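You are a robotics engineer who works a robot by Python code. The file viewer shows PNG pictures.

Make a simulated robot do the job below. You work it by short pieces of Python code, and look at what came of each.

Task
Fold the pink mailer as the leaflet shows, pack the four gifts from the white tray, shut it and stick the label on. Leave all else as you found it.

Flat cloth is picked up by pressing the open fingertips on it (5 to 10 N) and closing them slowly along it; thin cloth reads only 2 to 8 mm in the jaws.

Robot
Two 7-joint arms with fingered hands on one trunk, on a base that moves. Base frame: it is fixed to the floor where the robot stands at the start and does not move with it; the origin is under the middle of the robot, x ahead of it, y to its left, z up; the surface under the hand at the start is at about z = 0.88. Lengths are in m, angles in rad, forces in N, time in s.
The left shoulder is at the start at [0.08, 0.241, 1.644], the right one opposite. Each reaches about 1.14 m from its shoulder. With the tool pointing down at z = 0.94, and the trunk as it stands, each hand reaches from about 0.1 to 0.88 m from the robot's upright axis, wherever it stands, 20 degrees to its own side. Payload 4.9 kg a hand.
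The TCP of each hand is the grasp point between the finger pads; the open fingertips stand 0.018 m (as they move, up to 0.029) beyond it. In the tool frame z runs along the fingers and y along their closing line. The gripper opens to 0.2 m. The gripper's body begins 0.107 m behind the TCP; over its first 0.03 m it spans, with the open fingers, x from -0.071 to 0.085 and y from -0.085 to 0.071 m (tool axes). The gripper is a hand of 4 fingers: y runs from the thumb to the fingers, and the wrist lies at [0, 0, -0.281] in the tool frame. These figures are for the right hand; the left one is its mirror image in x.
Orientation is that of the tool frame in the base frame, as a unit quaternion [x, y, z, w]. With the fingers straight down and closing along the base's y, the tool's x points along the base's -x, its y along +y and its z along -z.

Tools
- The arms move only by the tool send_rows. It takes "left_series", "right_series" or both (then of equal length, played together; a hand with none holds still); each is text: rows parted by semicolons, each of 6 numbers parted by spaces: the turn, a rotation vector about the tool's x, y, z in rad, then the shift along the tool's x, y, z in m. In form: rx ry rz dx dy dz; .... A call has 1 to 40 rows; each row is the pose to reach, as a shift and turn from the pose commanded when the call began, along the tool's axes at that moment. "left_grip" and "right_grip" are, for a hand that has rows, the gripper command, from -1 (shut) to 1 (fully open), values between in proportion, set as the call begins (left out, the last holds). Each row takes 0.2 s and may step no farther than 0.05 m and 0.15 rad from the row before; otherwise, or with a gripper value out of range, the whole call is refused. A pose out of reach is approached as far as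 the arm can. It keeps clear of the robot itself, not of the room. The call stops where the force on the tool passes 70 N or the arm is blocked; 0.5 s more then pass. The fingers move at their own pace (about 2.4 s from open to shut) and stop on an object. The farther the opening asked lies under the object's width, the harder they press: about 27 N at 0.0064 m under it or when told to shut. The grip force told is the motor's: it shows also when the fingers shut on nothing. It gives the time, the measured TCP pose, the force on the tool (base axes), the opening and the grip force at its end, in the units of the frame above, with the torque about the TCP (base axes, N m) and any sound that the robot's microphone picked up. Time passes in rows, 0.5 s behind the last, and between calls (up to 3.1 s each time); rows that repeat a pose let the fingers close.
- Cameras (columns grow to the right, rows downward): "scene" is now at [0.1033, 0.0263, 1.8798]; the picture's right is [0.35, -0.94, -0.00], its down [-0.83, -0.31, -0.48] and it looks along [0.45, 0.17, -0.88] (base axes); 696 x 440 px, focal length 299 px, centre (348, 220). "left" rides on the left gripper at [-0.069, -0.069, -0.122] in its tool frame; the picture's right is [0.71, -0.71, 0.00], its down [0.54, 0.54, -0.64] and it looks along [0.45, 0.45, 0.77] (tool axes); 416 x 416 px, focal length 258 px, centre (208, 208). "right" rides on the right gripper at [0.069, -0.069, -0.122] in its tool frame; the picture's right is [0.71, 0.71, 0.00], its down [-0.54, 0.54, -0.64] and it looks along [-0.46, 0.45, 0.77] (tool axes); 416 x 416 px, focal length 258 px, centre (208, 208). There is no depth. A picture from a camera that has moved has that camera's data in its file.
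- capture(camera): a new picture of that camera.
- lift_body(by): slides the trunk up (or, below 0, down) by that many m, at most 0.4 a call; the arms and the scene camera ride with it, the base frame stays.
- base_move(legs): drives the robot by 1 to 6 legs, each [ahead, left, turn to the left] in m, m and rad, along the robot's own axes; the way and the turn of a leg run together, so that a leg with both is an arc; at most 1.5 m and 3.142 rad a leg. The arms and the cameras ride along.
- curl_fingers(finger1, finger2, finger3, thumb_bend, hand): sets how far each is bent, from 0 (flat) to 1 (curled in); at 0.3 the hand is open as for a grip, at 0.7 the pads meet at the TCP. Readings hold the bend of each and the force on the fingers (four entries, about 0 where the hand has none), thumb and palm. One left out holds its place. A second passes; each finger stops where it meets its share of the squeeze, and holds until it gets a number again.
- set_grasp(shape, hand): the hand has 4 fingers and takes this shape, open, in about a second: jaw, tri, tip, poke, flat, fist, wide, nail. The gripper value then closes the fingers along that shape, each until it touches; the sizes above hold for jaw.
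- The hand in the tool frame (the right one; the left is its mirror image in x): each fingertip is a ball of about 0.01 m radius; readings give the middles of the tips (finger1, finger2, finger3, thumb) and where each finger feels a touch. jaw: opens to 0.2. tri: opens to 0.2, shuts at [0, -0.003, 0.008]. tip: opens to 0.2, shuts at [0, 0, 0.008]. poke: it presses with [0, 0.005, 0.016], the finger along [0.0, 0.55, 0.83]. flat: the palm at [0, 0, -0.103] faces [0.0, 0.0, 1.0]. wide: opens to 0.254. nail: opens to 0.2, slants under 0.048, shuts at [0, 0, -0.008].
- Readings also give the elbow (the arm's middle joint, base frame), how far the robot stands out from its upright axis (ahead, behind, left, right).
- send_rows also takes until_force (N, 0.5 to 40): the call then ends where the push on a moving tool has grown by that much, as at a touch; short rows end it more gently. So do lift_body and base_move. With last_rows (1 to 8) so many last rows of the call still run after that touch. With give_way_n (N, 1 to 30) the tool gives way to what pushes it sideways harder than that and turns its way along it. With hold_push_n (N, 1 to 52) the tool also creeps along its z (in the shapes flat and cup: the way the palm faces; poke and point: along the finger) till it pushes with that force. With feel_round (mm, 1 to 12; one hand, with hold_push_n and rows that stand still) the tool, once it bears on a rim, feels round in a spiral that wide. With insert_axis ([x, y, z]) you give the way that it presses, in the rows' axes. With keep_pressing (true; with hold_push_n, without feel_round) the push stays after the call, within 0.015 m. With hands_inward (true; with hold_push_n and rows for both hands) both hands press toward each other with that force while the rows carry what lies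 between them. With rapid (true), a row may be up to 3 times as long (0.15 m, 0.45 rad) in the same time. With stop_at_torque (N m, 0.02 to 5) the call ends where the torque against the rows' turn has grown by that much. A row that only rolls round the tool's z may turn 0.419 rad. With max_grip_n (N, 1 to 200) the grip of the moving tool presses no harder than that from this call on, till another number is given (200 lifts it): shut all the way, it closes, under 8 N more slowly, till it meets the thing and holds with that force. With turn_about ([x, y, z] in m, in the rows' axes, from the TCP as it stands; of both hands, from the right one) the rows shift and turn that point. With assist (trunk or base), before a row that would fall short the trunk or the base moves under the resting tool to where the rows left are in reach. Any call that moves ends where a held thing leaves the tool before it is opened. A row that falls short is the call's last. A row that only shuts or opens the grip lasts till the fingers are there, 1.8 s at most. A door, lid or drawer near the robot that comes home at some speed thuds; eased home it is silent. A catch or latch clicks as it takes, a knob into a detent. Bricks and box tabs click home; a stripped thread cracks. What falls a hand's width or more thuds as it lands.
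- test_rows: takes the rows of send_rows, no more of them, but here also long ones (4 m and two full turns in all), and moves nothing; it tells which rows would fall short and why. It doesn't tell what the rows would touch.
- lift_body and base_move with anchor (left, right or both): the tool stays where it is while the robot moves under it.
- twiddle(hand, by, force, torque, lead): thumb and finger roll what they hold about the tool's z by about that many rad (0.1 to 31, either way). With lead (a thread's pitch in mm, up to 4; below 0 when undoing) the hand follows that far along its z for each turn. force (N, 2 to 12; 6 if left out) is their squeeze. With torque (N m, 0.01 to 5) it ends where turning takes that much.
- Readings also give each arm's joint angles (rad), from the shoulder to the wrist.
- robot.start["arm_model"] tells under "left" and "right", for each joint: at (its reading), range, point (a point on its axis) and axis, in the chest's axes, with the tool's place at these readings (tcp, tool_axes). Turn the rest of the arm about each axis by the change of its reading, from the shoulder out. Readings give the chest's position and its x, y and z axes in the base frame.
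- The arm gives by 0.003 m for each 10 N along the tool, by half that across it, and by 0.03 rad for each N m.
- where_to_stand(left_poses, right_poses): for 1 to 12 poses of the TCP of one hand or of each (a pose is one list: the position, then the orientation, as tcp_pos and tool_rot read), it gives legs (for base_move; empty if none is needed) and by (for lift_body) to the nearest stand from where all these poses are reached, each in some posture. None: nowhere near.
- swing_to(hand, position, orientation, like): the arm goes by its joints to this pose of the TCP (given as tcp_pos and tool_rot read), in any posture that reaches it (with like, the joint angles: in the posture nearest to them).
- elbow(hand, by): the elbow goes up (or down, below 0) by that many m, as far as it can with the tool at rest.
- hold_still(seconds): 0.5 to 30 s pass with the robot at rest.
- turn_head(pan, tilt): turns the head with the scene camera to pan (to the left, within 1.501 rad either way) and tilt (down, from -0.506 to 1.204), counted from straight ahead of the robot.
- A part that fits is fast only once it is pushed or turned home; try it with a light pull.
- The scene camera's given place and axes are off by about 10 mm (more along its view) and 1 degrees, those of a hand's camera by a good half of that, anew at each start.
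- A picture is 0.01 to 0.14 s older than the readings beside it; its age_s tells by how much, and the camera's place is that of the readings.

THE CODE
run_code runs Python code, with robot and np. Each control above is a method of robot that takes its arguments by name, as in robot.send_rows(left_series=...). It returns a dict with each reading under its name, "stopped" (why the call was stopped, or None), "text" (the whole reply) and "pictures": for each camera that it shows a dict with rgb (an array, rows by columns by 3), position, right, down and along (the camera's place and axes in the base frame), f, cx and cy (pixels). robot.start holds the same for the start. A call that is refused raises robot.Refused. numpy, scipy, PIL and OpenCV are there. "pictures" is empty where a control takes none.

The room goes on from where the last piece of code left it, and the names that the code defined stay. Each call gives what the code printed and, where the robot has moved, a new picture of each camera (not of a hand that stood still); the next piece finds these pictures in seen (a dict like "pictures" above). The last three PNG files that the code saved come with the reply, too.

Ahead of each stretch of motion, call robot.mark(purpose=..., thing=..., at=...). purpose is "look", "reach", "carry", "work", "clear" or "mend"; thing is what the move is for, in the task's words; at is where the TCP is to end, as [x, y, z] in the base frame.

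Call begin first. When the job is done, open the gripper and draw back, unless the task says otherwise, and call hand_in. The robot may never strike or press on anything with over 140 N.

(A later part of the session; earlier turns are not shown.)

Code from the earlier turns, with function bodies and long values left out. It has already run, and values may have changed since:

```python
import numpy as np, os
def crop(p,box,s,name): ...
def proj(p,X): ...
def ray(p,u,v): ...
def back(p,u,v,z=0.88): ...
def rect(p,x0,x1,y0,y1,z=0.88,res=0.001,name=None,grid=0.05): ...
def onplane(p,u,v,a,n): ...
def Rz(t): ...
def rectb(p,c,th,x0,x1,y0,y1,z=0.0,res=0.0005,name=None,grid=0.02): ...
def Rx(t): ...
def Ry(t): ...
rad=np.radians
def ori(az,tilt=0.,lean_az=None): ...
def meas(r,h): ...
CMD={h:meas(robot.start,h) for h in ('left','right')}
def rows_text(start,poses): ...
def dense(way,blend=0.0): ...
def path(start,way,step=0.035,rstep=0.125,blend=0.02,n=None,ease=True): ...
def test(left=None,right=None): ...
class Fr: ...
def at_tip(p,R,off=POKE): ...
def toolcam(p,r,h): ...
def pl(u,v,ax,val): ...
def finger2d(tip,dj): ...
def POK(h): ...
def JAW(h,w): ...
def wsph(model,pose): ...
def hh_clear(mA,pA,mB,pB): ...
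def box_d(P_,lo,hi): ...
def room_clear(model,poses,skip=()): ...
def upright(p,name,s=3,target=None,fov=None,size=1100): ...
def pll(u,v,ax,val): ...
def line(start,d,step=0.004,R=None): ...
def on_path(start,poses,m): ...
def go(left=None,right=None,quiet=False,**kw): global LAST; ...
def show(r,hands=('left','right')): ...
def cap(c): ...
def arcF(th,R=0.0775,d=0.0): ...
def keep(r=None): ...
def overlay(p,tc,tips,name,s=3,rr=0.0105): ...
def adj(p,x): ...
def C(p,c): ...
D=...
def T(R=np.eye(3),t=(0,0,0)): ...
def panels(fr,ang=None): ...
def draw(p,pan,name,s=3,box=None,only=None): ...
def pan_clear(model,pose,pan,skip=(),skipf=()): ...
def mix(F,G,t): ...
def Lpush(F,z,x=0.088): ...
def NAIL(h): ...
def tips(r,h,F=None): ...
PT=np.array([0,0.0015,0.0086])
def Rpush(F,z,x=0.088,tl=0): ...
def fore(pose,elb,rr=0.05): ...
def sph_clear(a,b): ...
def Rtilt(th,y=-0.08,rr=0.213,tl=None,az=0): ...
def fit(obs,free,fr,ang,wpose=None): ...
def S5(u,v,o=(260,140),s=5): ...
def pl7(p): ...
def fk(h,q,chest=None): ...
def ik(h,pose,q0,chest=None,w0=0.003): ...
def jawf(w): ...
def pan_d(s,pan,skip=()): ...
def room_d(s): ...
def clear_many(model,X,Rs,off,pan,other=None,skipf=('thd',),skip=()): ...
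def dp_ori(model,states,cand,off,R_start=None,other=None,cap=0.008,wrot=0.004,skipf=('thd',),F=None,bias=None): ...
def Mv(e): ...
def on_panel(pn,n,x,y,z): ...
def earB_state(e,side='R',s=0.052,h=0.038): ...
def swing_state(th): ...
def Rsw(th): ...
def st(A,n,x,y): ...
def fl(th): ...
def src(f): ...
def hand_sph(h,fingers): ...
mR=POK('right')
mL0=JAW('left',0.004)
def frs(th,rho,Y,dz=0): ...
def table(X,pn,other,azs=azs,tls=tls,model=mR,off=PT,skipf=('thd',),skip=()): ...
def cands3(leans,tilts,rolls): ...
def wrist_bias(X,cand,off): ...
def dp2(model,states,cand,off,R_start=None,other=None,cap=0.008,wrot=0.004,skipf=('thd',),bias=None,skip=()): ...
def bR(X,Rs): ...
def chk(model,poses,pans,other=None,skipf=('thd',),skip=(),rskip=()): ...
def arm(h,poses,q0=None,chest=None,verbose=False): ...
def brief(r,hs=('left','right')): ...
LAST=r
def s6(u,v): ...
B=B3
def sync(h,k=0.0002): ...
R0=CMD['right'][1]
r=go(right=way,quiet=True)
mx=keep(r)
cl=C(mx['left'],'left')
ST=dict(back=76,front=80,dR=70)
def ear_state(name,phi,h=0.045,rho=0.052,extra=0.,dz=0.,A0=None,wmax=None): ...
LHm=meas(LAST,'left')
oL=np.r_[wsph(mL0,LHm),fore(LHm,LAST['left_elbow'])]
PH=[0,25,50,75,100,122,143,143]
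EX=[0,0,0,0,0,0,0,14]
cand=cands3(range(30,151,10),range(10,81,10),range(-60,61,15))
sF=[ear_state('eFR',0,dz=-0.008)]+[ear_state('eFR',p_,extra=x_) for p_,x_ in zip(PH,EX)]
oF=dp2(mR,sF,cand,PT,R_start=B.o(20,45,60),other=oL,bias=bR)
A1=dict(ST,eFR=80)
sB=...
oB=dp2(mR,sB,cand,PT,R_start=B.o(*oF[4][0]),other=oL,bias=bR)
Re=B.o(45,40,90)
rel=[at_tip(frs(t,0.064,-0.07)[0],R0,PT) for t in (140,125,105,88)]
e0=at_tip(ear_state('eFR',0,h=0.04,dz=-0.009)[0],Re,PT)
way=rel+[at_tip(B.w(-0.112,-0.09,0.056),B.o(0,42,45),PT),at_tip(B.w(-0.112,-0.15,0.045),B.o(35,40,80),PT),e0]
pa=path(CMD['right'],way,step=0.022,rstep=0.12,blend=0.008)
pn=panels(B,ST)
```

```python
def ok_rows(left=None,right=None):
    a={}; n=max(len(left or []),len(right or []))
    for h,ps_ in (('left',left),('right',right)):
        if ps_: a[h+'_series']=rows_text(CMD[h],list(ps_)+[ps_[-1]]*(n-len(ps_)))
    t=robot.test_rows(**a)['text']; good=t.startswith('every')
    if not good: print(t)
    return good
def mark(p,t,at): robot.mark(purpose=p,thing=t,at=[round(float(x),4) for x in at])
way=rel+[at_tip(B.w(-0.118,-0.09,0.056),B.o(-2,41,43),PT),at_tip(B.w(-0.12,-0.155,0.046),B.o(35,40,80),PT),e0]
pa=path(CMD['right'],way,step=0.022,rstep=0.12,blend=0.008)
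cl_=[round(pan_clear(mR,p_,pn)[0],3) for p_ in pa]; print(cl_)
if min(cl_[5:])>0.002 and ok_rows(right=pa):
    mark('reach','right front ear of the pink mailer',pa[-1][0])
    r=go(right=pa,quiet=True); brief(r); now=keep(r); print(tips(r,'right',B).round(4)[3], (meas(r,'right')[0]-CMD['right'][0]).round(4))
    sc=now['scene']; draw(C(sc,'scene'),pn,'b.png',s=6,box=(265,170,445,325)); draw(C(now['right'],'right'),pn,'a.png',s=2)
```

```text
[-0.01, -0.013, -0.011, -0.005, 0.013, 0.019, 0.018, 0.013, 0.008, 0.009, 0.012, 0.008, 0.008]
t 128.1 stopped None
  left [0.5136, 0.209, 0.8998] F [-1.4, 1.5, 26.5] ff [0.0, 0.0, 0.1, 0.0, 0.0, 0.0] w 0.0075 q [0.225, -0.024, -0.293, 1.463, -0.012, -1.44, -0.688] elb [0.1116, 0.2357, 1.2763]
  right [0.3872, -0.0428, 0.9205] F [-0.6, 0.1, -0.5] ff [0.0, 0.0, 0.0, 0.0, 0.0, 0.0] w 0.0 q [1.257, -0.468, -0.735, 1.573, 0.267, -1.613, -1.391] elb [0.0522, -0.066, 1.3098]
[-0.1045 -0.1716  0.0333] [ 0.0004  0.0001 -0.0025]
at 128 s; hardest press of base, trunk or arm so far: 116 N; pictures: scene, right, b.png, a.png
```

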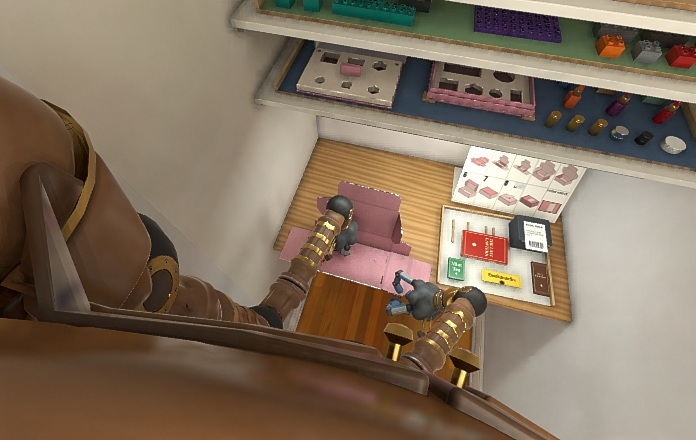

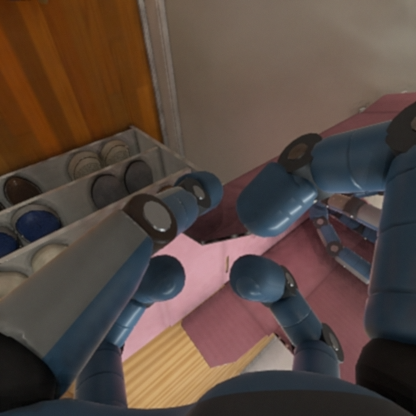

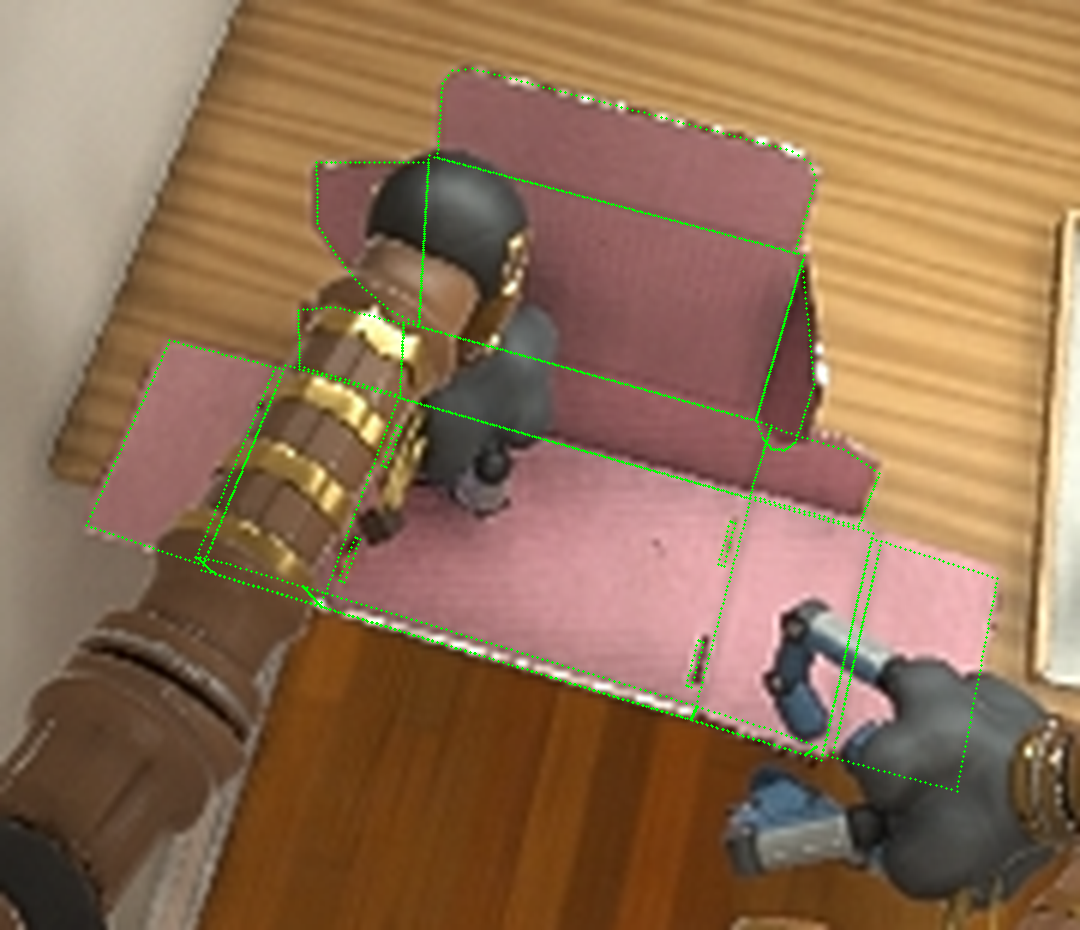

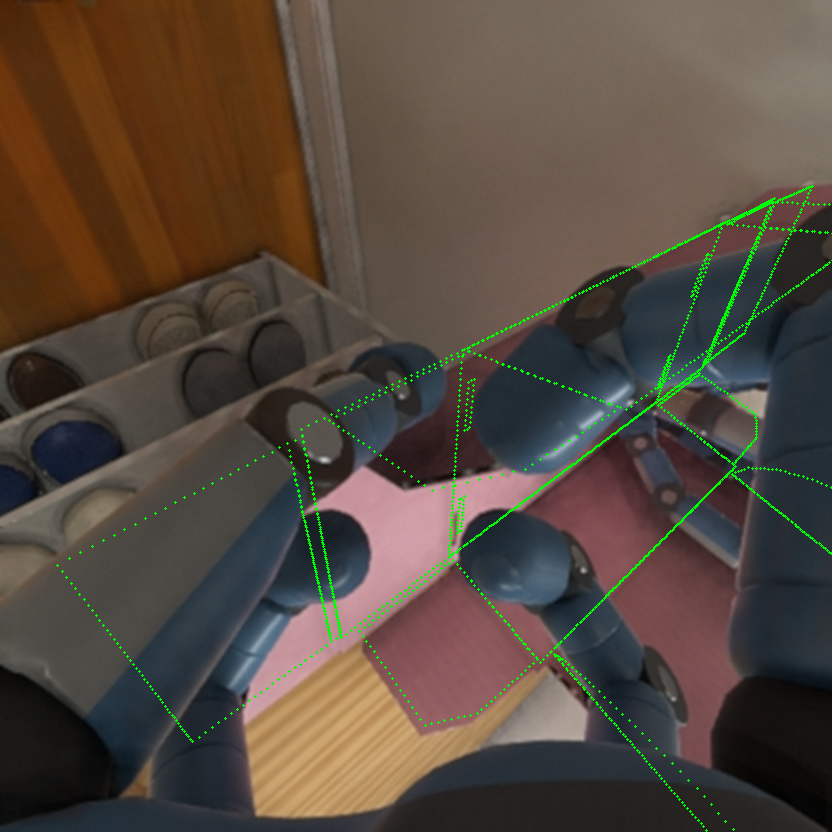

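```python
sync('right',0); ST['front']=82
B=Fr(B.w(0.002,0,0),B.deg+0.4)
PHs=[0,20,40,60,80,100,120,135,143,143]; EXs=[0]*9+[12]
EF=[at_tip(ear_state('eFR',p_,h=0.04,extra=x_)[0],Re,PT) for p_,x_ in zip(PHs,EXs)]
pe=path(CMD['right'],EF,step=0.02,blend=0.004)
print(len(pe),arm('right',pe),chk(mR,pe,panels(B,ST),oL,skip=('eFR','front')))
if ok_rows(right=pe):
    mark('work','right front ear of the pink mailer',pe[-1][0])
    r=go(right=pe,quiet=True); brief(r); mx=keep(r); print(tips(r,'right',B).round(4)[3],r['right_touch'])
    pn=ear_state('eFR',143,h=0.04,extra=12)[1]
    draw(C(mx['scene'],'scene'),pn,'b.png',s=6,box=(265,170,445,325)); draw(C(mx['right'],'right'),pn,'a.png',s=2); draw(C(mx['left'],'left'),pn,'c.png',s=2)
```

```text
10 {'margin': (0.4, 6, 0), 'err': np.float64(0.0), 'wall': np.float64(0.364), 'furn': np.float64(0.21), 'q': array([ 1.28, -0.48, -0.96,  1.53,  0.25, -1.53, -1.21])} {'pan': (0.0067, 'dR', 'f2p', 5), 'room': {'table': (0.027, 'f3m', 3), 'trayrim': (0.039, 'f3p', 2)}, 'other': 0.065}
t 130.5 stopped None
  left [0.5136, 0.209, 0.8998] F [0.0, 0.2, 27.2] ff [0.0, 0.1, 0.0, 0.0, 0.1, 0.0] w 0.0075 q [0.225, -0.024, -0.293, 1.463, -0.012, -1.438, -0.689] elb [0.1111, 0.2375, 1.2766]
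  right [0.4247, 0.0453, 0.9451] F [1.7, -0.2, 0.3] ff [0.1, 0.0, 0.0, 0.0, 0.9, 0.0] w 0.0 q [1.272, -0.487, -0.944, 1.548, 0.253, -1.529, -1.211] elb [0.0582, -0.0536, 1.3182]
[-0.0635 -0.0847  0.058 ] [None, None, None, [0.006, 0.0001, 0.0193]]
at 130 s; hardest press of base, trunk or arm so far: 116 N; pictures: scene, right, b.png, a.png, c.png
```

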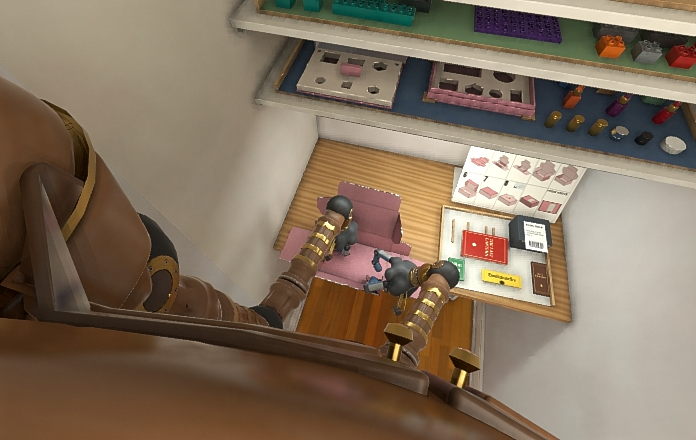

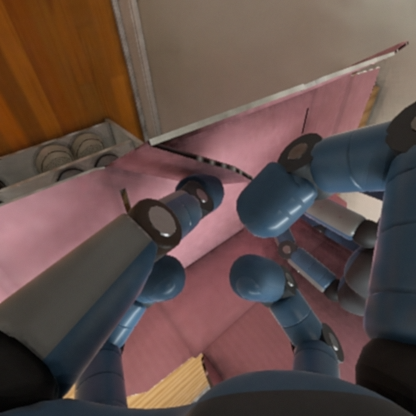

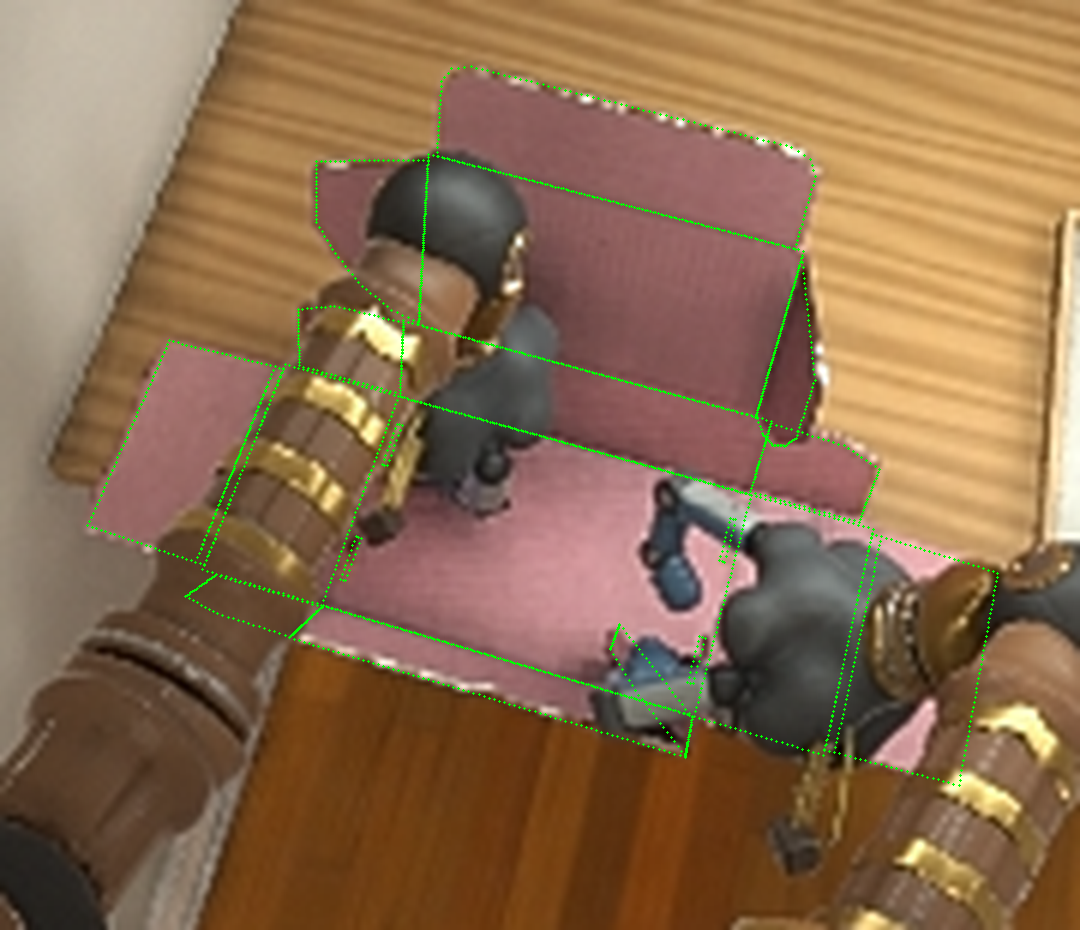

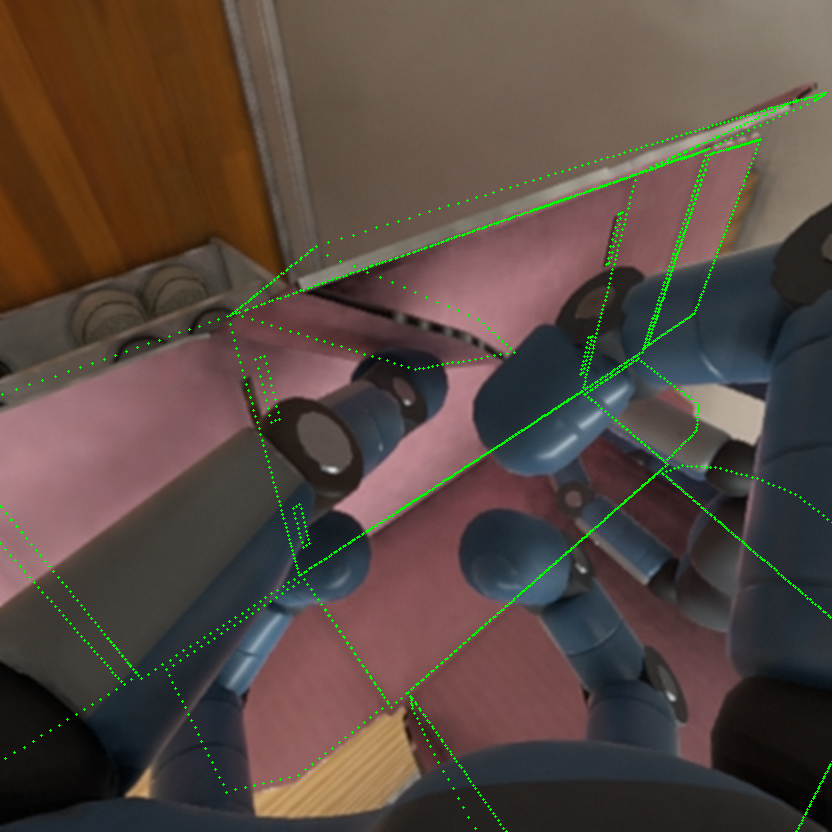

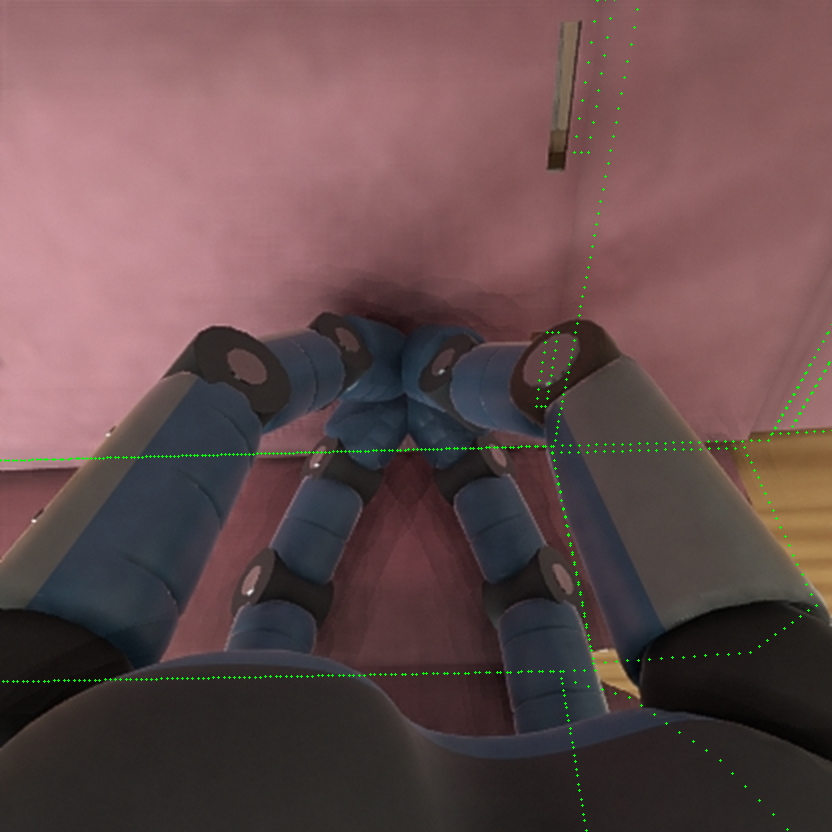

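```python
cr=C(mx['right'],'right'); cl=C(mx['left'],'left'); cs=C(mx['scene'],'scene')
crop(mx['right'],(90,110,290,230),7,'a.png')
obsB=[(cl,571/2,22/2,'base',(-0.056,0.113)),(cl,556/2,169/2,'base',(-0.026,0.113)),(cs,*s6(998,573),'iR',(0.0695,-D['hi'])),(cs,*s6(88,525),'iL',(-0.0695,D['hi'])),(cr,246/2,377/2,'base',(-0.056,-0.113))]
obs=obsB+[(cr,302/2,283/2,'front',(-0.077,-0.119)),(cr,395/2,318/2,'eFR',(-0.073,-0.046)),(cr,505/2,357/2,'eFR',(-0.060,-0.071))]
Bq,Aq=fit(obs,['front','eFR'],B,dict(ST,front=60,eFR=138),wpose=(0.005,0.005,1.5))
```

```text
shift [ 0.0042 -0.0064  0.5731] {'front': np.float64(54.1), 'eFR': np.float64(145.6)} res [ 0.1 -0.5 -0.3 -0.4  2.4 -1.7  2.4  0.5 -0.2  0.1 -2.2 -1.6  7.8  1.2
 -0.9 -0.1]
at 130 s; hardest press of base, trunk or arm so far: 116 N; pictures: a.png
```

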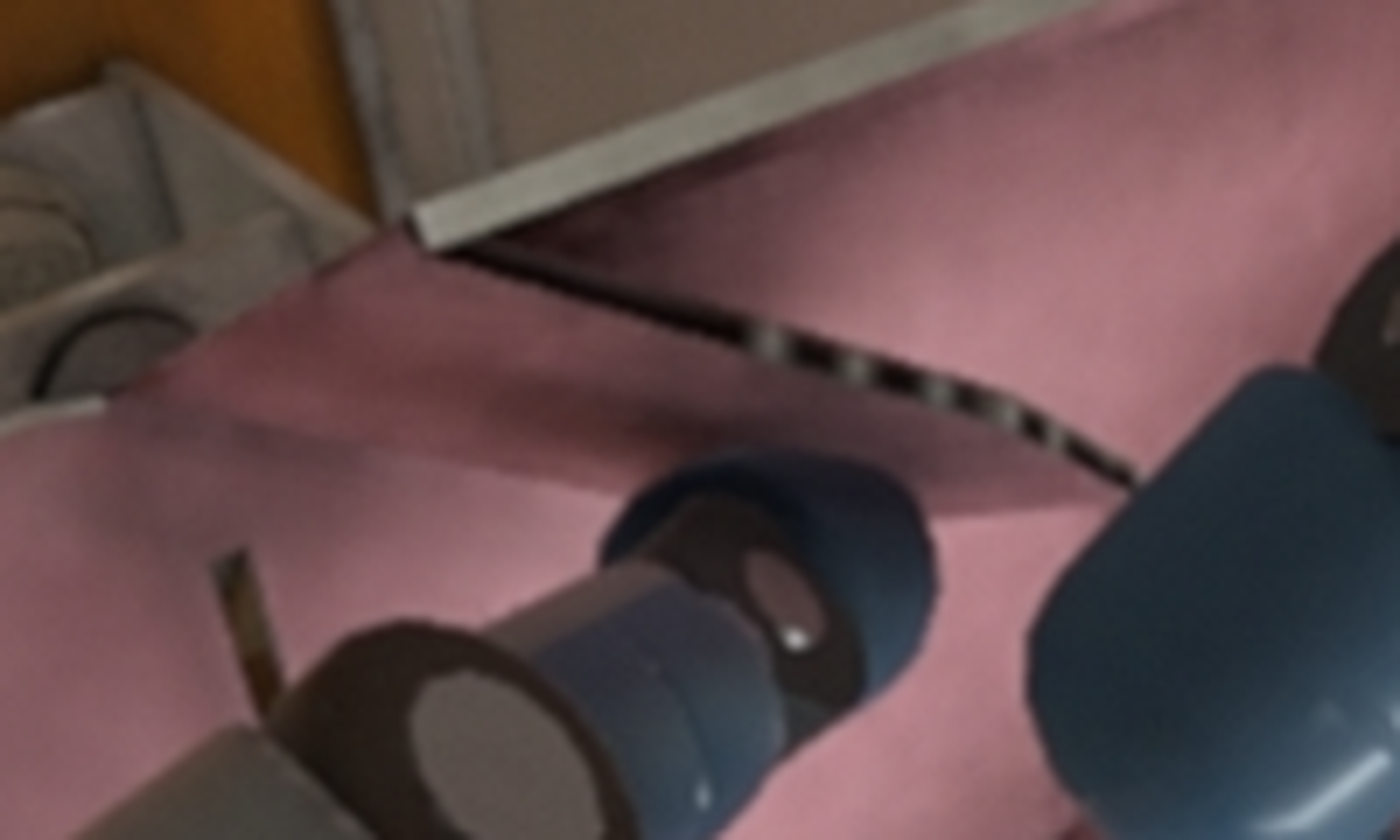

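```python
B=Bq; A1=dict(ST,eFR=82)
def ear_state(name,phi,h=0.04,rho=0.052,extra=0.,dz=0.,A0=None,wmax=None,kw=0.11):
    A=dict(ST if A0 is None else A0); wall='front' if name[1]=='F' else 'back'; s=1 if name[2]=='L' else -1; sx=-1 if name[1]=='F' else 1
    M=min(0.086*max(phi,0)/30,0.052); th=A[wall]+np.degrees(M/rho*np.cos(rad(phi))*h/kw)-extra
    if phi>3: th=min(th,90+np.degrees(np.arcsin(min(1,0.003/(0.071*np.sin(rad(phi)))))))
    if wmax is not None: th=min(th,wmax)
    A[wall]=th; A[name]=phi; pn=panels(B,A)
    return on_panel(pn,name,sx*h,s*rho,-0.0118+dz),pn
cand=cands3(range(40,141,10),range(20,81,10),range(-60,61,15))
PHs=[0,20,45,70,95,120,135,143,143]; EXs=[0]*8+[12]
pnA=panels(B,A1)
sB=[(B.w(-0.03,-0.175,0.05),pnA),(B.w(0.04,-0.205,0.05),pnA),ear_state('eBR',0,h=0.036,rho=0.094,A0=A1),ear_state('eBR',0,h=0.036,dz=-0.008,A0=A1)]+[ear_state('eBR',p_,h=0.036,extra=x_,A0=A1,wmax=77) for p_,x_ in zip(PHs,EXs)]
print([B.b(X).round(3).tolist() for X,_ in sB])
oB=dp2(mR,sB,cand,PT,R_start=Re,other=oL,bias=bR); print(oB)
```

```text
[[-0.03, -0.175, 0.05], [0.04, -0.205, 0.05], [0.096, -0.213, 0.032], [0.103, -0.171, 0.03], [0.096, -0.171, 0.032], [0.077, -0.172, 0.037], [0.056, -0.164, 0.041], [0.04, -0.148, 0.045], [0.034, -0.126, 0.049], [0.043, -0.103, 0.053], [0.052, -0.091, 0.053], [0.057, -0.085, 0.051], [0.068, -0.085, 0.054]]
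[((95, 50, 110), 0.0118), ((95, 50, 110), 0.0218), ((95, 50, 110), 0.0103), ((95, 50, 110), 0.0095), ((105, 50, 120), 0.0087), ((105, 50, 120), 0.0126), ((100, 50, 100), 0.0105), ((95, 40, 80), 0.0104), ((95, 40, 80), 0.0109), ((70, 40, 70), 0.0082), ((60, 50, 60), 0.0185), ((60, 50, 60), 0.0127), ((60, 50, 60), 0.0113)]
at 130 s; hardest press of base, trunk or arm so far: 116 N; pictures: none, as the robot has not moved
```

```python
OB=[(95,50,110),(95,50,110),(97,50,112),(100,50,115),(103,50,118),(103,50,116),(100,48,100),(93,43,84),(90,41,79),(72,42,70),(63,48,62),(60,50,60),(60,50,60)]
EB=[at_tip(X,B.o(*o_),PT) for (X,_),o_ in zip(sB,OB)]
ret=[at_tip(ear_state('eFR',p_,h=0.04)[0],Re,PT) for p_ in (140,120,95,72)]
way=ret+[at_tip(B.w(-0.025,-0.18,0.05),B.o(62,43,97),PT),EB[1],EB[2],EB[3]]
pa=path(CMD['right'],way,step=0.028,rstep=0.12,blend=0.008)
print(len(pa),[(round(c_[0],3),c_[1]) for c_ in [pan_clear(mR,p_,pnA) for p_ in pa]]); print(room_clear(mR,pa+EB)); print(arm('right',pa+EB[4:]))
print([pan_clear(mR,p_,s_[1],skipf=('thd',)) for p_,s_ in zip(EB[3:],sB[3:])])
```

```text
15 [(-0.011, 'eFR'), (-0.009, 'eFR'), (-0.008, 'eFR'), (0.012, 'dR'), (0.018, 'dR'), (0.025, 'dR'), (0.026, 'dR'), (0.027, 'dR'), (0.021, 'eBR'), (0.018, 'eBR'), (0.025, 'eBR'), (0.014, 'eBR'), (0.012, 'eBR'), (0.006, 'eBR'), (0.008, 'eBR')]
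{'table': (0.02, 'thd', 18), 'trayrim': (0.011, 'thp', 17), 'tea': (0.012, 'thp', 17), 'book': (0.021, 'kn', 17)}
{'margin': (0.03, 1, 6), 'err': np.float64(0.1522), 'wall': np.float64(0.321), 'furn': np.float64(0.186), 'q': array([ 1.58, -0.5 , -1.09,  1.34,  0.46, -1.21, -1.83])}
[(0.0103, 'eBR', 'f1d'), (0.008, 'eBR', 'thm'), (0.0127, 'eBR', 'f2d'), (0.0068, 'dR', 'f2p'), (0.0044, 'dR', 'f2p'), (0.007, 'eFR', 'f1m'), (0.0041, 'eFR', 'f1m'), (0.0149, 'dR', 'f3m'), (0.0127, 'dR', 'f3m'), (0.0113, 'dR', 'f3m')]
at 130 s; hardest press of base, trunk or arm so far: 116 N; pictures: none, as the robot has not moved
```

```python
def shoulder(h): return fk(h,np.array(LAST[h+'_joint angles']))[2][1]
shR=shoulder('right'); print(shR)
def bR2(X,Rs):
    w=X+Rs@np.array([0,0,-0.29]); return bR(X,Rs)+0.3*np.maximum(0,np.linalg.norm(w-shR,axis=1)-0.825)
cand=cands3(range(40,121,10),range(15,76,5),range(-60,61,15))
oB=dp2(mR,sB,cand,PT,R_start=Re,other=oL,bias=bR2); print(oB)
print([round(np.linalg.norm(X+B.o(*o_[0])@np.array([0,0,-0.29])-shR),3) for (X,_),o_ in zip(sB,oB)])
```

```text
[ 0.07684965 -0.24218929  1.72490016]
[((100, 40, 100), 0.032), ((100, 40, 100), 0.0221), ((100, 40, 100), 0.0212), ((100, 40, 100), 0.0074), ((115, 40, 100), 0.0067), ((115, 45, 100), 0.0102), ((115, 45, 100), 0.0122), ((105, 45, 90), 0.0149), ((95, 45, 80), 0.0122), ((70, 40, 70), 0.0082), ((60, 45, 60), 0.0159), ((60, 45, 60), 0.0101), ((60, 45, 60), 0.0087)]
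[np.float64(0.72), np.float64(0.766), np.float64(0.817), np.float64(0.822), np.float64(0.816), np.float64(0.815), np.float64(0.797), np.float64(0.761), np.float64(0.733), np.float64(0.707), np.float64(0.706), np.float64(0.71), np.float64(0.714)]
at 130 s; hardest press of base, trunk or arm so far: 116 N; pictures: none, as the robot has not moved
```

```python
OB=[(70,40,95),(90,40,98),(101,40,99),(106,41,99),(113,42,100),(115,45,100),(114,45,98),(105,45,90),(93,44,80),(72,42,70),(62,45,62),(60,46,60),(60,47,60)]
EB=[at_tip(X,B.o(*o_),PT) for (X,_),o_ in zip(sB,OB)]
way=ret+[at_tip(B.w(-0.025,-0.18,0.05),B.o(62,40,94),PT),EB[1],EB[2],EB[3]]
pa=path(CMD['right'],way,step=0.028,rstep=0.12,blend=0.008)
print(len(pa),[(round(c_[0],3),c_[1]) for c_ in [pan_clear(mR,p_,pnA) for p_ in pa]]); print(room_clear(mR,pa+EB))
pe=path(pa[-1],EB[4:],step=0.02,blend=0.004)
print(arm('right',pa+pe,verbose=True))
print([pan_clear(mR,p_,s_[1],skipf=('thd',)) for p_,s_ in zip(EB[3:],sB[3:])]); print(ok_rows(right=pa+pe))
```

```text
14 [(-0.011, 'eFR'), (-0.009, 'eFR'), (-0.006, 'eFR'), (0.012, 'dR'), (0.018, 'dR'), (0.025, 'dR'), (0.023, 'dR'), (0.022, 'dR'), (0.024, 'eBR'), (0.028, 'eBR'), (0.015, 'eBR'), (0.013, 'eBR'), (0.006, 'eBR'), (0.006, 'eBR')]
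{'table': (0.02, 'thd', 13), 'trayrim': (0.021, 'thp', 16), 'tea': (0.014, 'cam', 19)}
0 [ 1.32 -0.45 -1.01  1.5   0.27 -1.53 -1.2 ] [ 0.069 -0.064  1.313]
1 [ 1.39 -0.4  -1.08  1.47  0.3  -1.54 -1.19] [ 0.086 -0.082  1.306]
2 [ 1.45 -0.35 -1.12  1.44  0.33 -1.55 -1.2 ] [ 0.098 -0.1    1.299]
3 [ 1.47 -0.3  -1.15  1.42  0.37 -1.57 -1.25] [ 0.103 -0.121  1.293]
4 [ 1.48 -0.25 -1.2   1.41  0.42 -1.59 -1.33] [ 0.108 -0.143  1.288]
5 [ 1.5  -0.19 -1.28  1.39  0.47 -1.6  -1.4 ] [ 0.113 -0.168  1.283]
6 [ 1.27  0.05 -1.34  1.34  0.75 -1.47 -1.33] [ 0.126 -0.26   1.279]
7 [ 1.11  0.17 -1.32  1.29  0.88 -1.4  -1.38] [ 0.152 -0.301  1.286]
8 [ 0.99  0.26 -1.29  1.23  0.97 -1.35 -1.47] [ 0.179 -0.324  1.295]
9 [ 0.89  0.33 -1.27  1.16  1.05 -1.32 -1.58] [ 0.207 -0.339  1.306]
10 [ 0.74  0.42 -1.22  1.03  1.16 -1.25 -1.7 ] [ 0.247 -0.344  1.322]
11 [ 0.6   0.49 -1.16  0.87  1.26 -1.2  -1.84] [ 0.287 -0.338  1.34 ]
12 [ 0.51  0.51 -1.14  0.82  1.3  -1.17 -1.9 ] [ 0.301 -0.324  1.344]
13 [ 0.47  0.52 -1.13  0.8   1.32 -1.15 -1.93] [ 0.307 -0.316  1.346]
14 [ 0.48  0.52 -1.14  0.81  1.33 -1.16 -1.99] [ 0.305 -0.318  1.345]
15 [ 0.53  0.49 -1.15  0.84  1.33 -1.19 -2.09] [ 0.291 -0.323  1.338]
16 [ 0.63  0.43 -1.17  0.94  1.28 -1.21 -2.08] [ 0.262 -0.329  1.325]
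17 [ 0.76  0.33 -1.21  1.07  1.17 -1.22 -2.  ] [ 0.221 -0.324  1.307]
18 [ 0.9   0.2  -1.21  1.2   1.02 -1.22 -1.9 ] [ 0.173 -0.299  1.29 ]
19 [ 0.99  0.07 -1.18  1.28  0.87 -1.23 -1.82] [ 0.136 -0.261  1.28 ]
20 [ 1.02 -0.02 -1.14  1.33  0.78 -1.22 -1.73] [ 0.116 -0.231  1.278]
21 [ 1.03 -0.07 -1.12  1.37  0.71 -1.19 -1.62] [ 0.104 -0.212  1.278]
22 [ 1.05 -0.12 -1.11  1.4   0.65 -1.17 -1.5 ] [ 0.094 -0.195  1.279]
23 [ 1.07 -0.18 -1.08  1.41  0.62 -1.11 -1.46] [ 0.081 -0.172  1.281]
24 [ 1.09 -0.22 -1.08  1.39  0.64 -1.03 -1.43] [ 0.075 -0.157  1.284]
25 [ 1.11 -0.18 -1.13  1.37  0.68 -1.01 -1.42] [ 0.083 -0.168  1.282]
{'margin': (0.37, 1, 5), 'err': np.float64(0.0002), 'wall': np.float64(0.264), 'furn': np.float64(0.186), 'q': array([ 1.11, -0.18, -1.13,  1.37,  0.68, -1.01, -1.42])}
[(0.0058, 'eBR', 'f2d'), (0.0066, 'eBR', 'thm'), (0.0102, 'eBR', 'f2d'), (0.0126, 'dR', 'f2p'), (0.0149, 'dR', 'f2p'), (0.0104, 'eFR', 'f1m'), (0.0041, 'eFR', 'f1m'), (0.0143, 'dR', 'f3m'), (0.0106, 'dR', 'f3m'), (0.0097, 'dR', 'f3m')]
True
at 130 s; hardest press of base, trunk or arm so far: 116 N; pictures: scene
```

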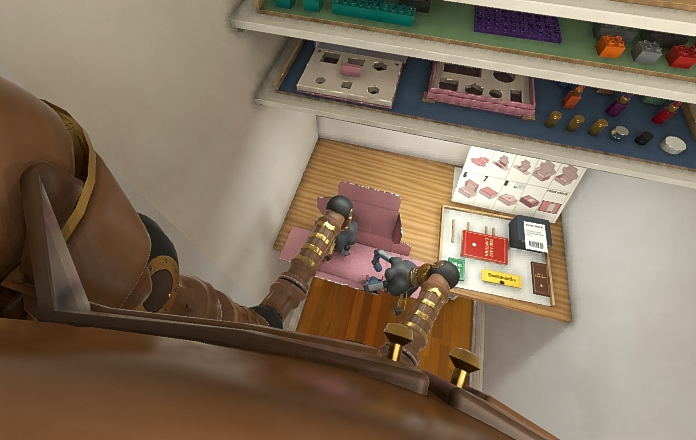

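```python
mark('reach','right back ear of the pink mailer',pa[-1][0])
r=go(right=pa,quiet=True); brief(r); now=keep(r); print(tips(r,'right',B).round(4)[3])
sc=now['scene']; draw(C(sc,'scene'),pnA,'b.png',s=6,box=(265,170,495,325)); draw(C(now['right'],'right'),pnA,'a.png',s=3)
```

```text
t 135.3 stopped None
  left [0.5137, 0.2089, 0.8998] F [-0.7, 1.9, 25.5] ff [0.0, 0.1, 0.0, 0.0, 0.0, 0.0] w 0.0075 q [0.227, -0.028, -0.293, 1.468, -0.014, -1.438, -0.689] elb [0.1095, 0.236, 1.2755]
  right [0.6045, -0.0384, 0.9169] F [0.3, -0.3, -0.3] ff [0.0, 0.0, 0.1, 0.1, 0.0, 0.1] w 0.0 q [0.386, 0.428, -0.815, 0.84, 1.098, -1.251, -1.951] elb [0.2852, -0.2895, 1.3293]
[ 0.1035 -0.1737  0.0283]
at 135 s; hardest press of base, trunk or arm so far: 116 N; pictures: scene, right, b.png, a.png
```

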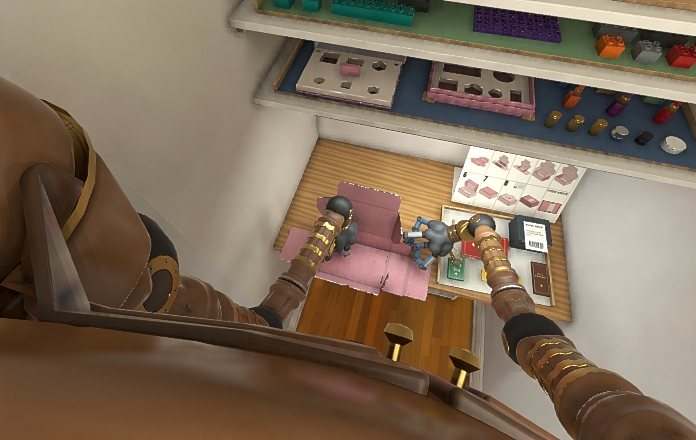

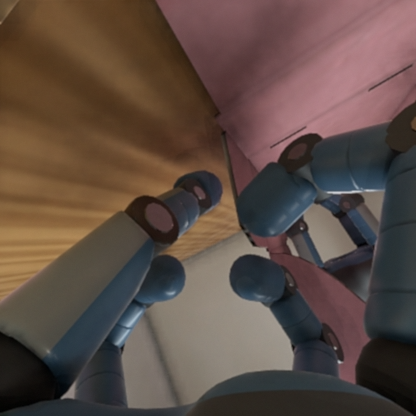

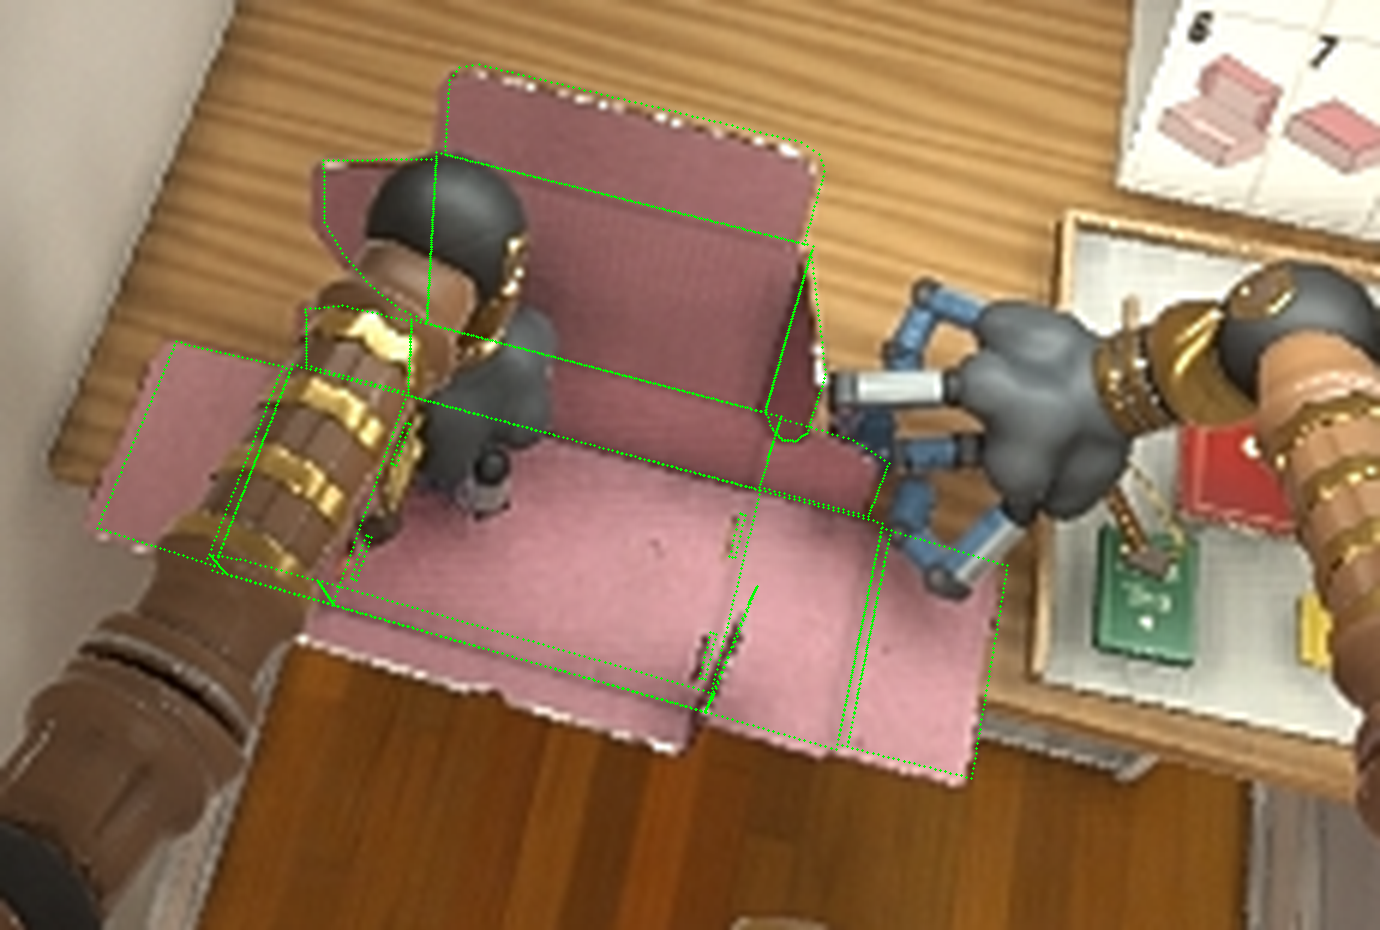

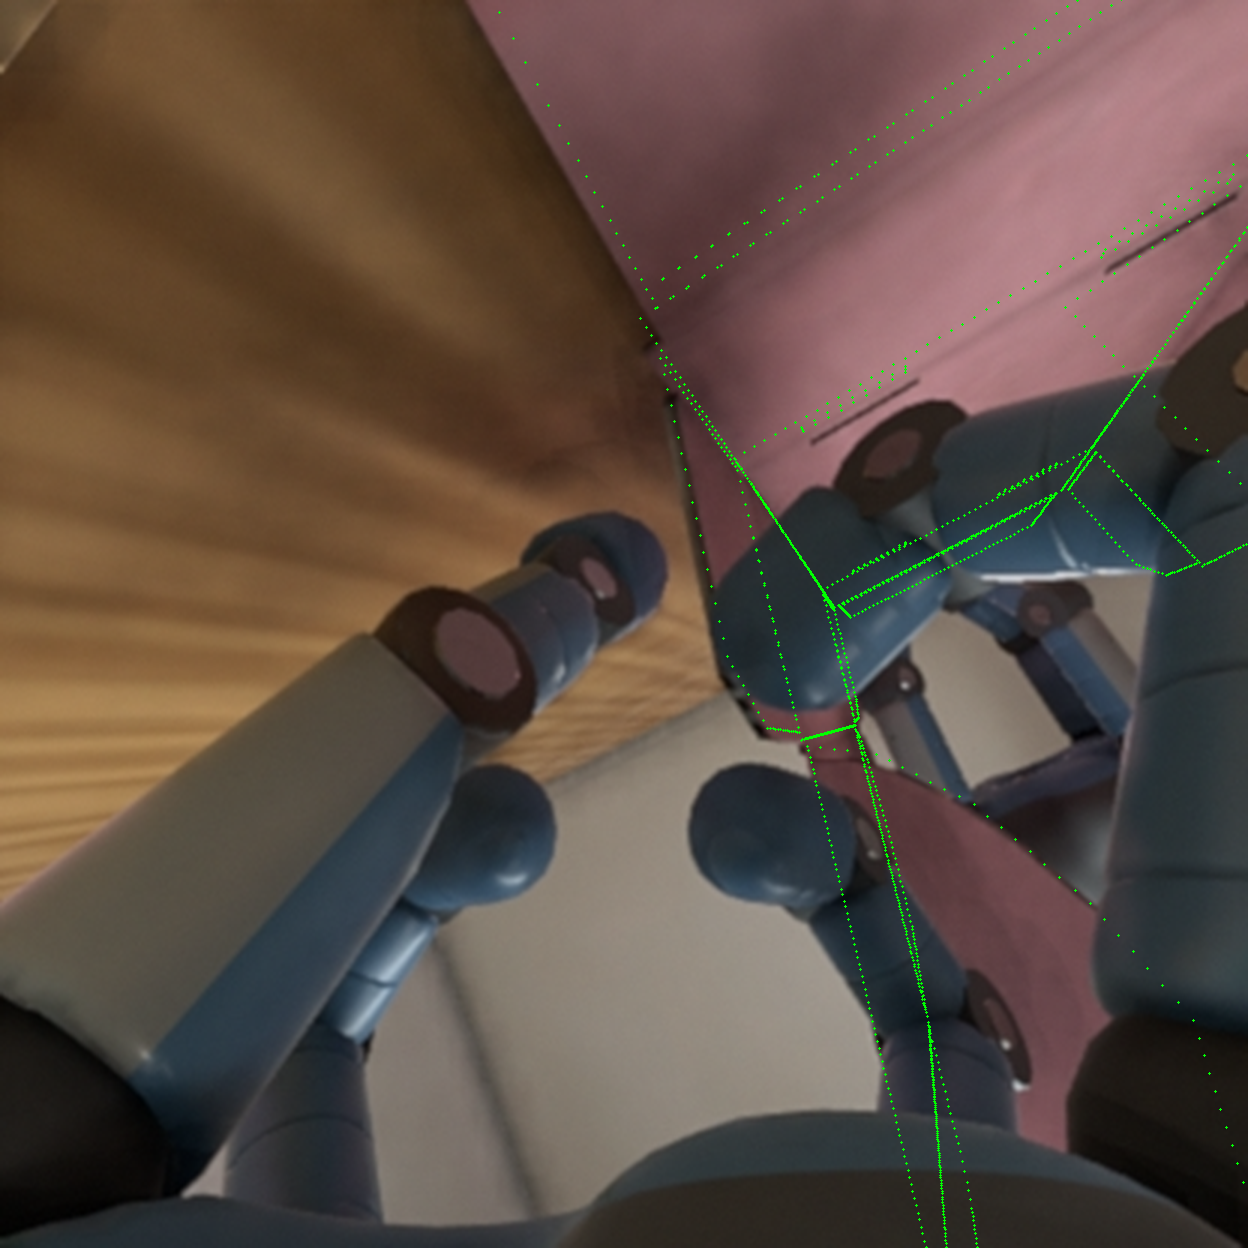

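```python
cs=C(sc,'scene'); cr=C(now['right'],'right'); cl=C(now['left'],'left')
crop(sc,(345,255,415,305),16,'b.png')
obsB=[(cl,571/2,22/2,'base',(-0.056,0.113)),(cl,556/2,169/2,'base',(-0.026,0.113)),
      (cr,811/3,442/3,'base',(0.056,-0.113)),(cr,918/3,381/3,'base',(0.026,-0.113)),(cr,1107/3,271/3,'base',(-0.026,-0.113)),(cr,1237/3,195/3,'base',(-0.056,-0.113)),(cr,672/3,398/3,'eBR',(0.003,-0.071)),
      (cs,*s6(998,573),'iR',(0.0695,-D['hi'])),(cs,*s6(88,528),'iL',(-0.0695,D['hi'])),(cs,*s6(962,786),'iR',(-0.0695,-D['hi']))]
obs=obsB+[(cs,*s6(302,637),'front',(-0.077,0.119)),(cs,*s6(680,750),'front',(-0.077,-0.119)),(cs,*s6(740,622),'eFR',(-0.003,-0.071))]
Bq,Aq=fit(obs,['front','eFR'],B,dict(ST,front=58,eFR=82),wpose=(0.005,0.005,1.5)); print(Bq.c,Bq.deg)
draw(cs,panels(Bq,Aq),'a.png',s=16,box=(345,255,415,305))
```

```text
shift [-2.000e-04  3.600e-03 -3.936e-01] {'front': np.float64(55.2), 'eFR': np.float64(80.8)} res [ 2.7 -0.3  1.9 -0.2 -0.5 -1.5 -1.3 -1.3 -0.5 -1.9 -1.4 -1.4  0.  -3.7
  0.9 -1.2  1.  -0.9  0.5 -1.3 -1.6 -0.   2.   1.   1.1 -2.5]
[0.48780356 0.13696104 0.8813    ] 3.4734625720781063
at 135 s; hardest press of base, trunk or arm so far: 116 N; pictures: b.png, a.png
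```

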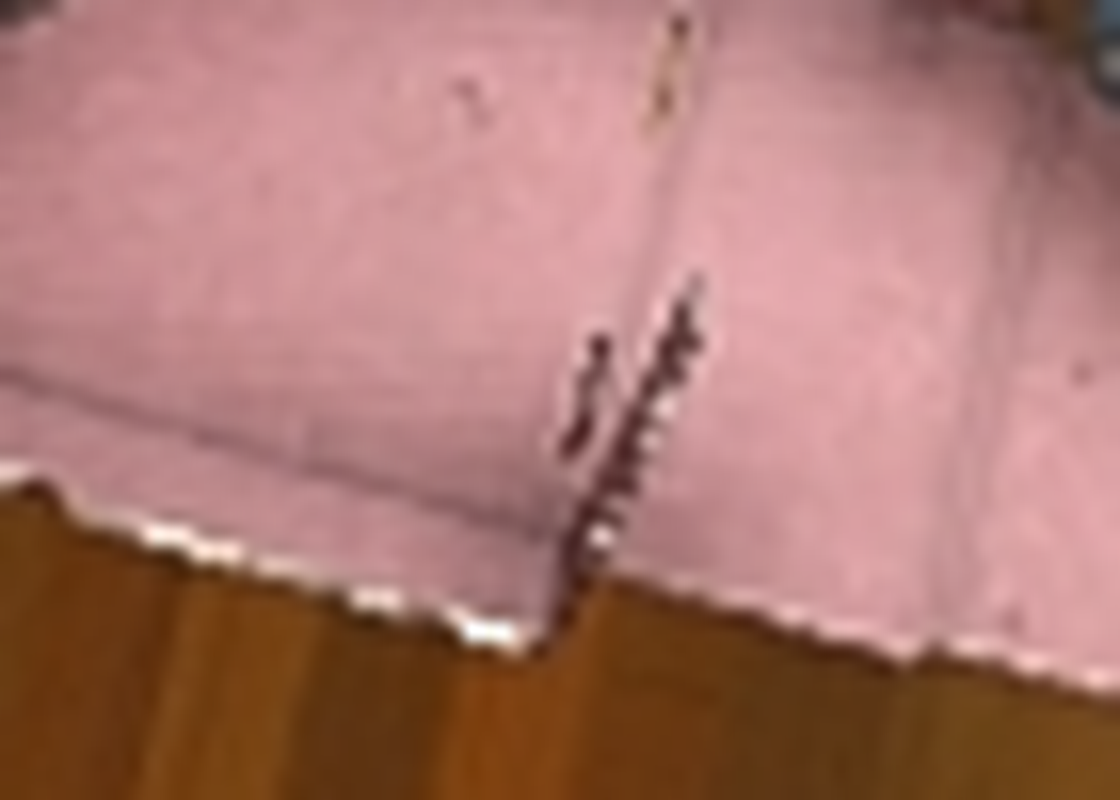

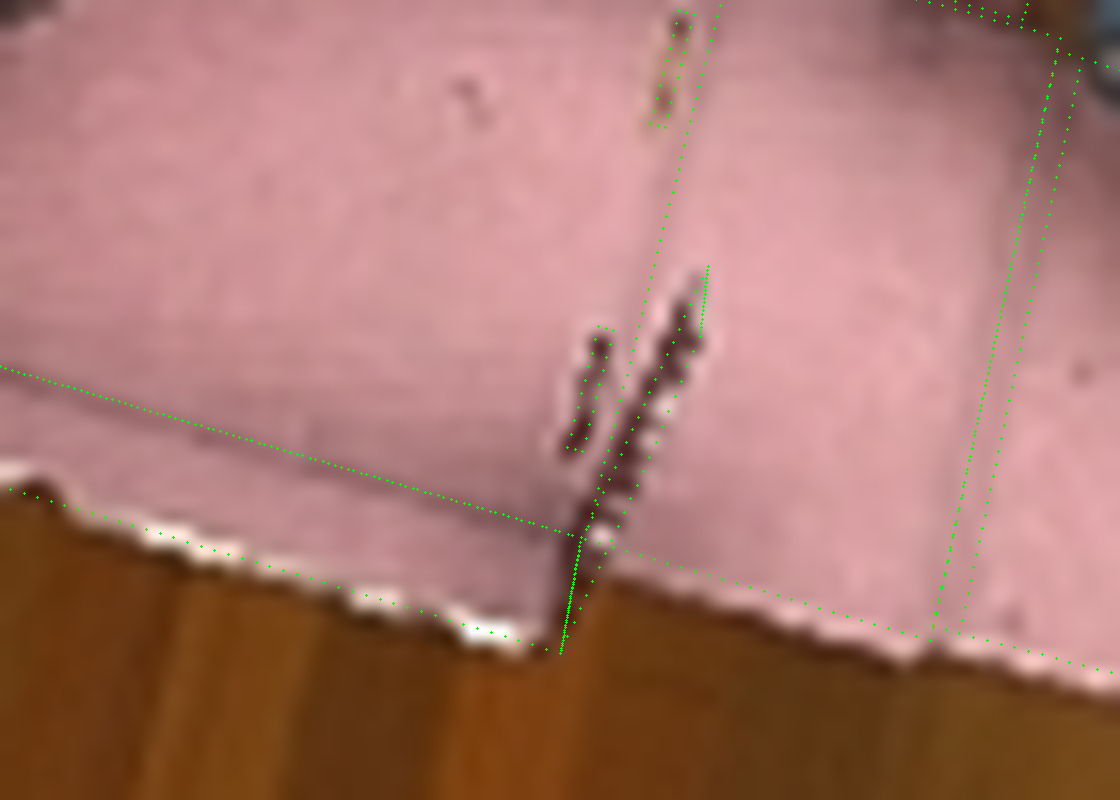

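```python
B=Bq; ST=dict(back=76,front=56,dR=70,eFR=82); sync('right',0)
def es(name,phi,wall,h,rho=0.052,dz=0.,A0=None):
    A=dict(ST if A0 is None else A0); s=1 if name[2]=='L' else -1; sx=-1 if name[1]=='F' else 1
    A['front' if name[1]=='F' else 'back']=wall; A[name]=phi; pn=panels(B,A)
    return on_panel(pn,name,sx*h,s*rho,-0.0118+dz),pn
SB=[(0,76,0.034),(20,77,0.034),(45,77,0.032),(70,77,0.030),(95,76,0.027),(115,71,0.024),(130,66,0.022),(143,62,0.02),(144,56,0.019)]
sB=[es('eBR',*x) for x in SB]; print([B.b(X).round(3).tolist() for X,_ in sB])
oB=dp2(mR,sB,cand,PT,R_start=CMD['right'][1],other=oL,bias=bR2); print(oB)
```

```text
[[0.095, -0.171, 0.03], [0.077, -0.172, 0.035], [0.055, -0.164, 0.038], [0.039, -0.148, 0.039], [0.031, -0.126, 0.039], [0.034, -0.108, 0.04], [0.041, -0.095, 0.039], [0.049, -0.085, 0.037], [0.053, -0.084, 0.038]]
[((115, 40, 100), 0.0058), ((105, 45, 90), 0.008), ((105, 45, 90), 0.0089), ((95, 40, 80), 0.0084), ((95, 40, 80), 0.0094), ((60, 35, 60), 0.0071), ((60, 35, 60), 0.0096), ((60, 35, 60), 0.0089), ((60, 35, 60), 0.0118)]
at 135 s; hardest press of base, trunk or arm so far: 116 N; pictures: none, as the robot has not moved
```

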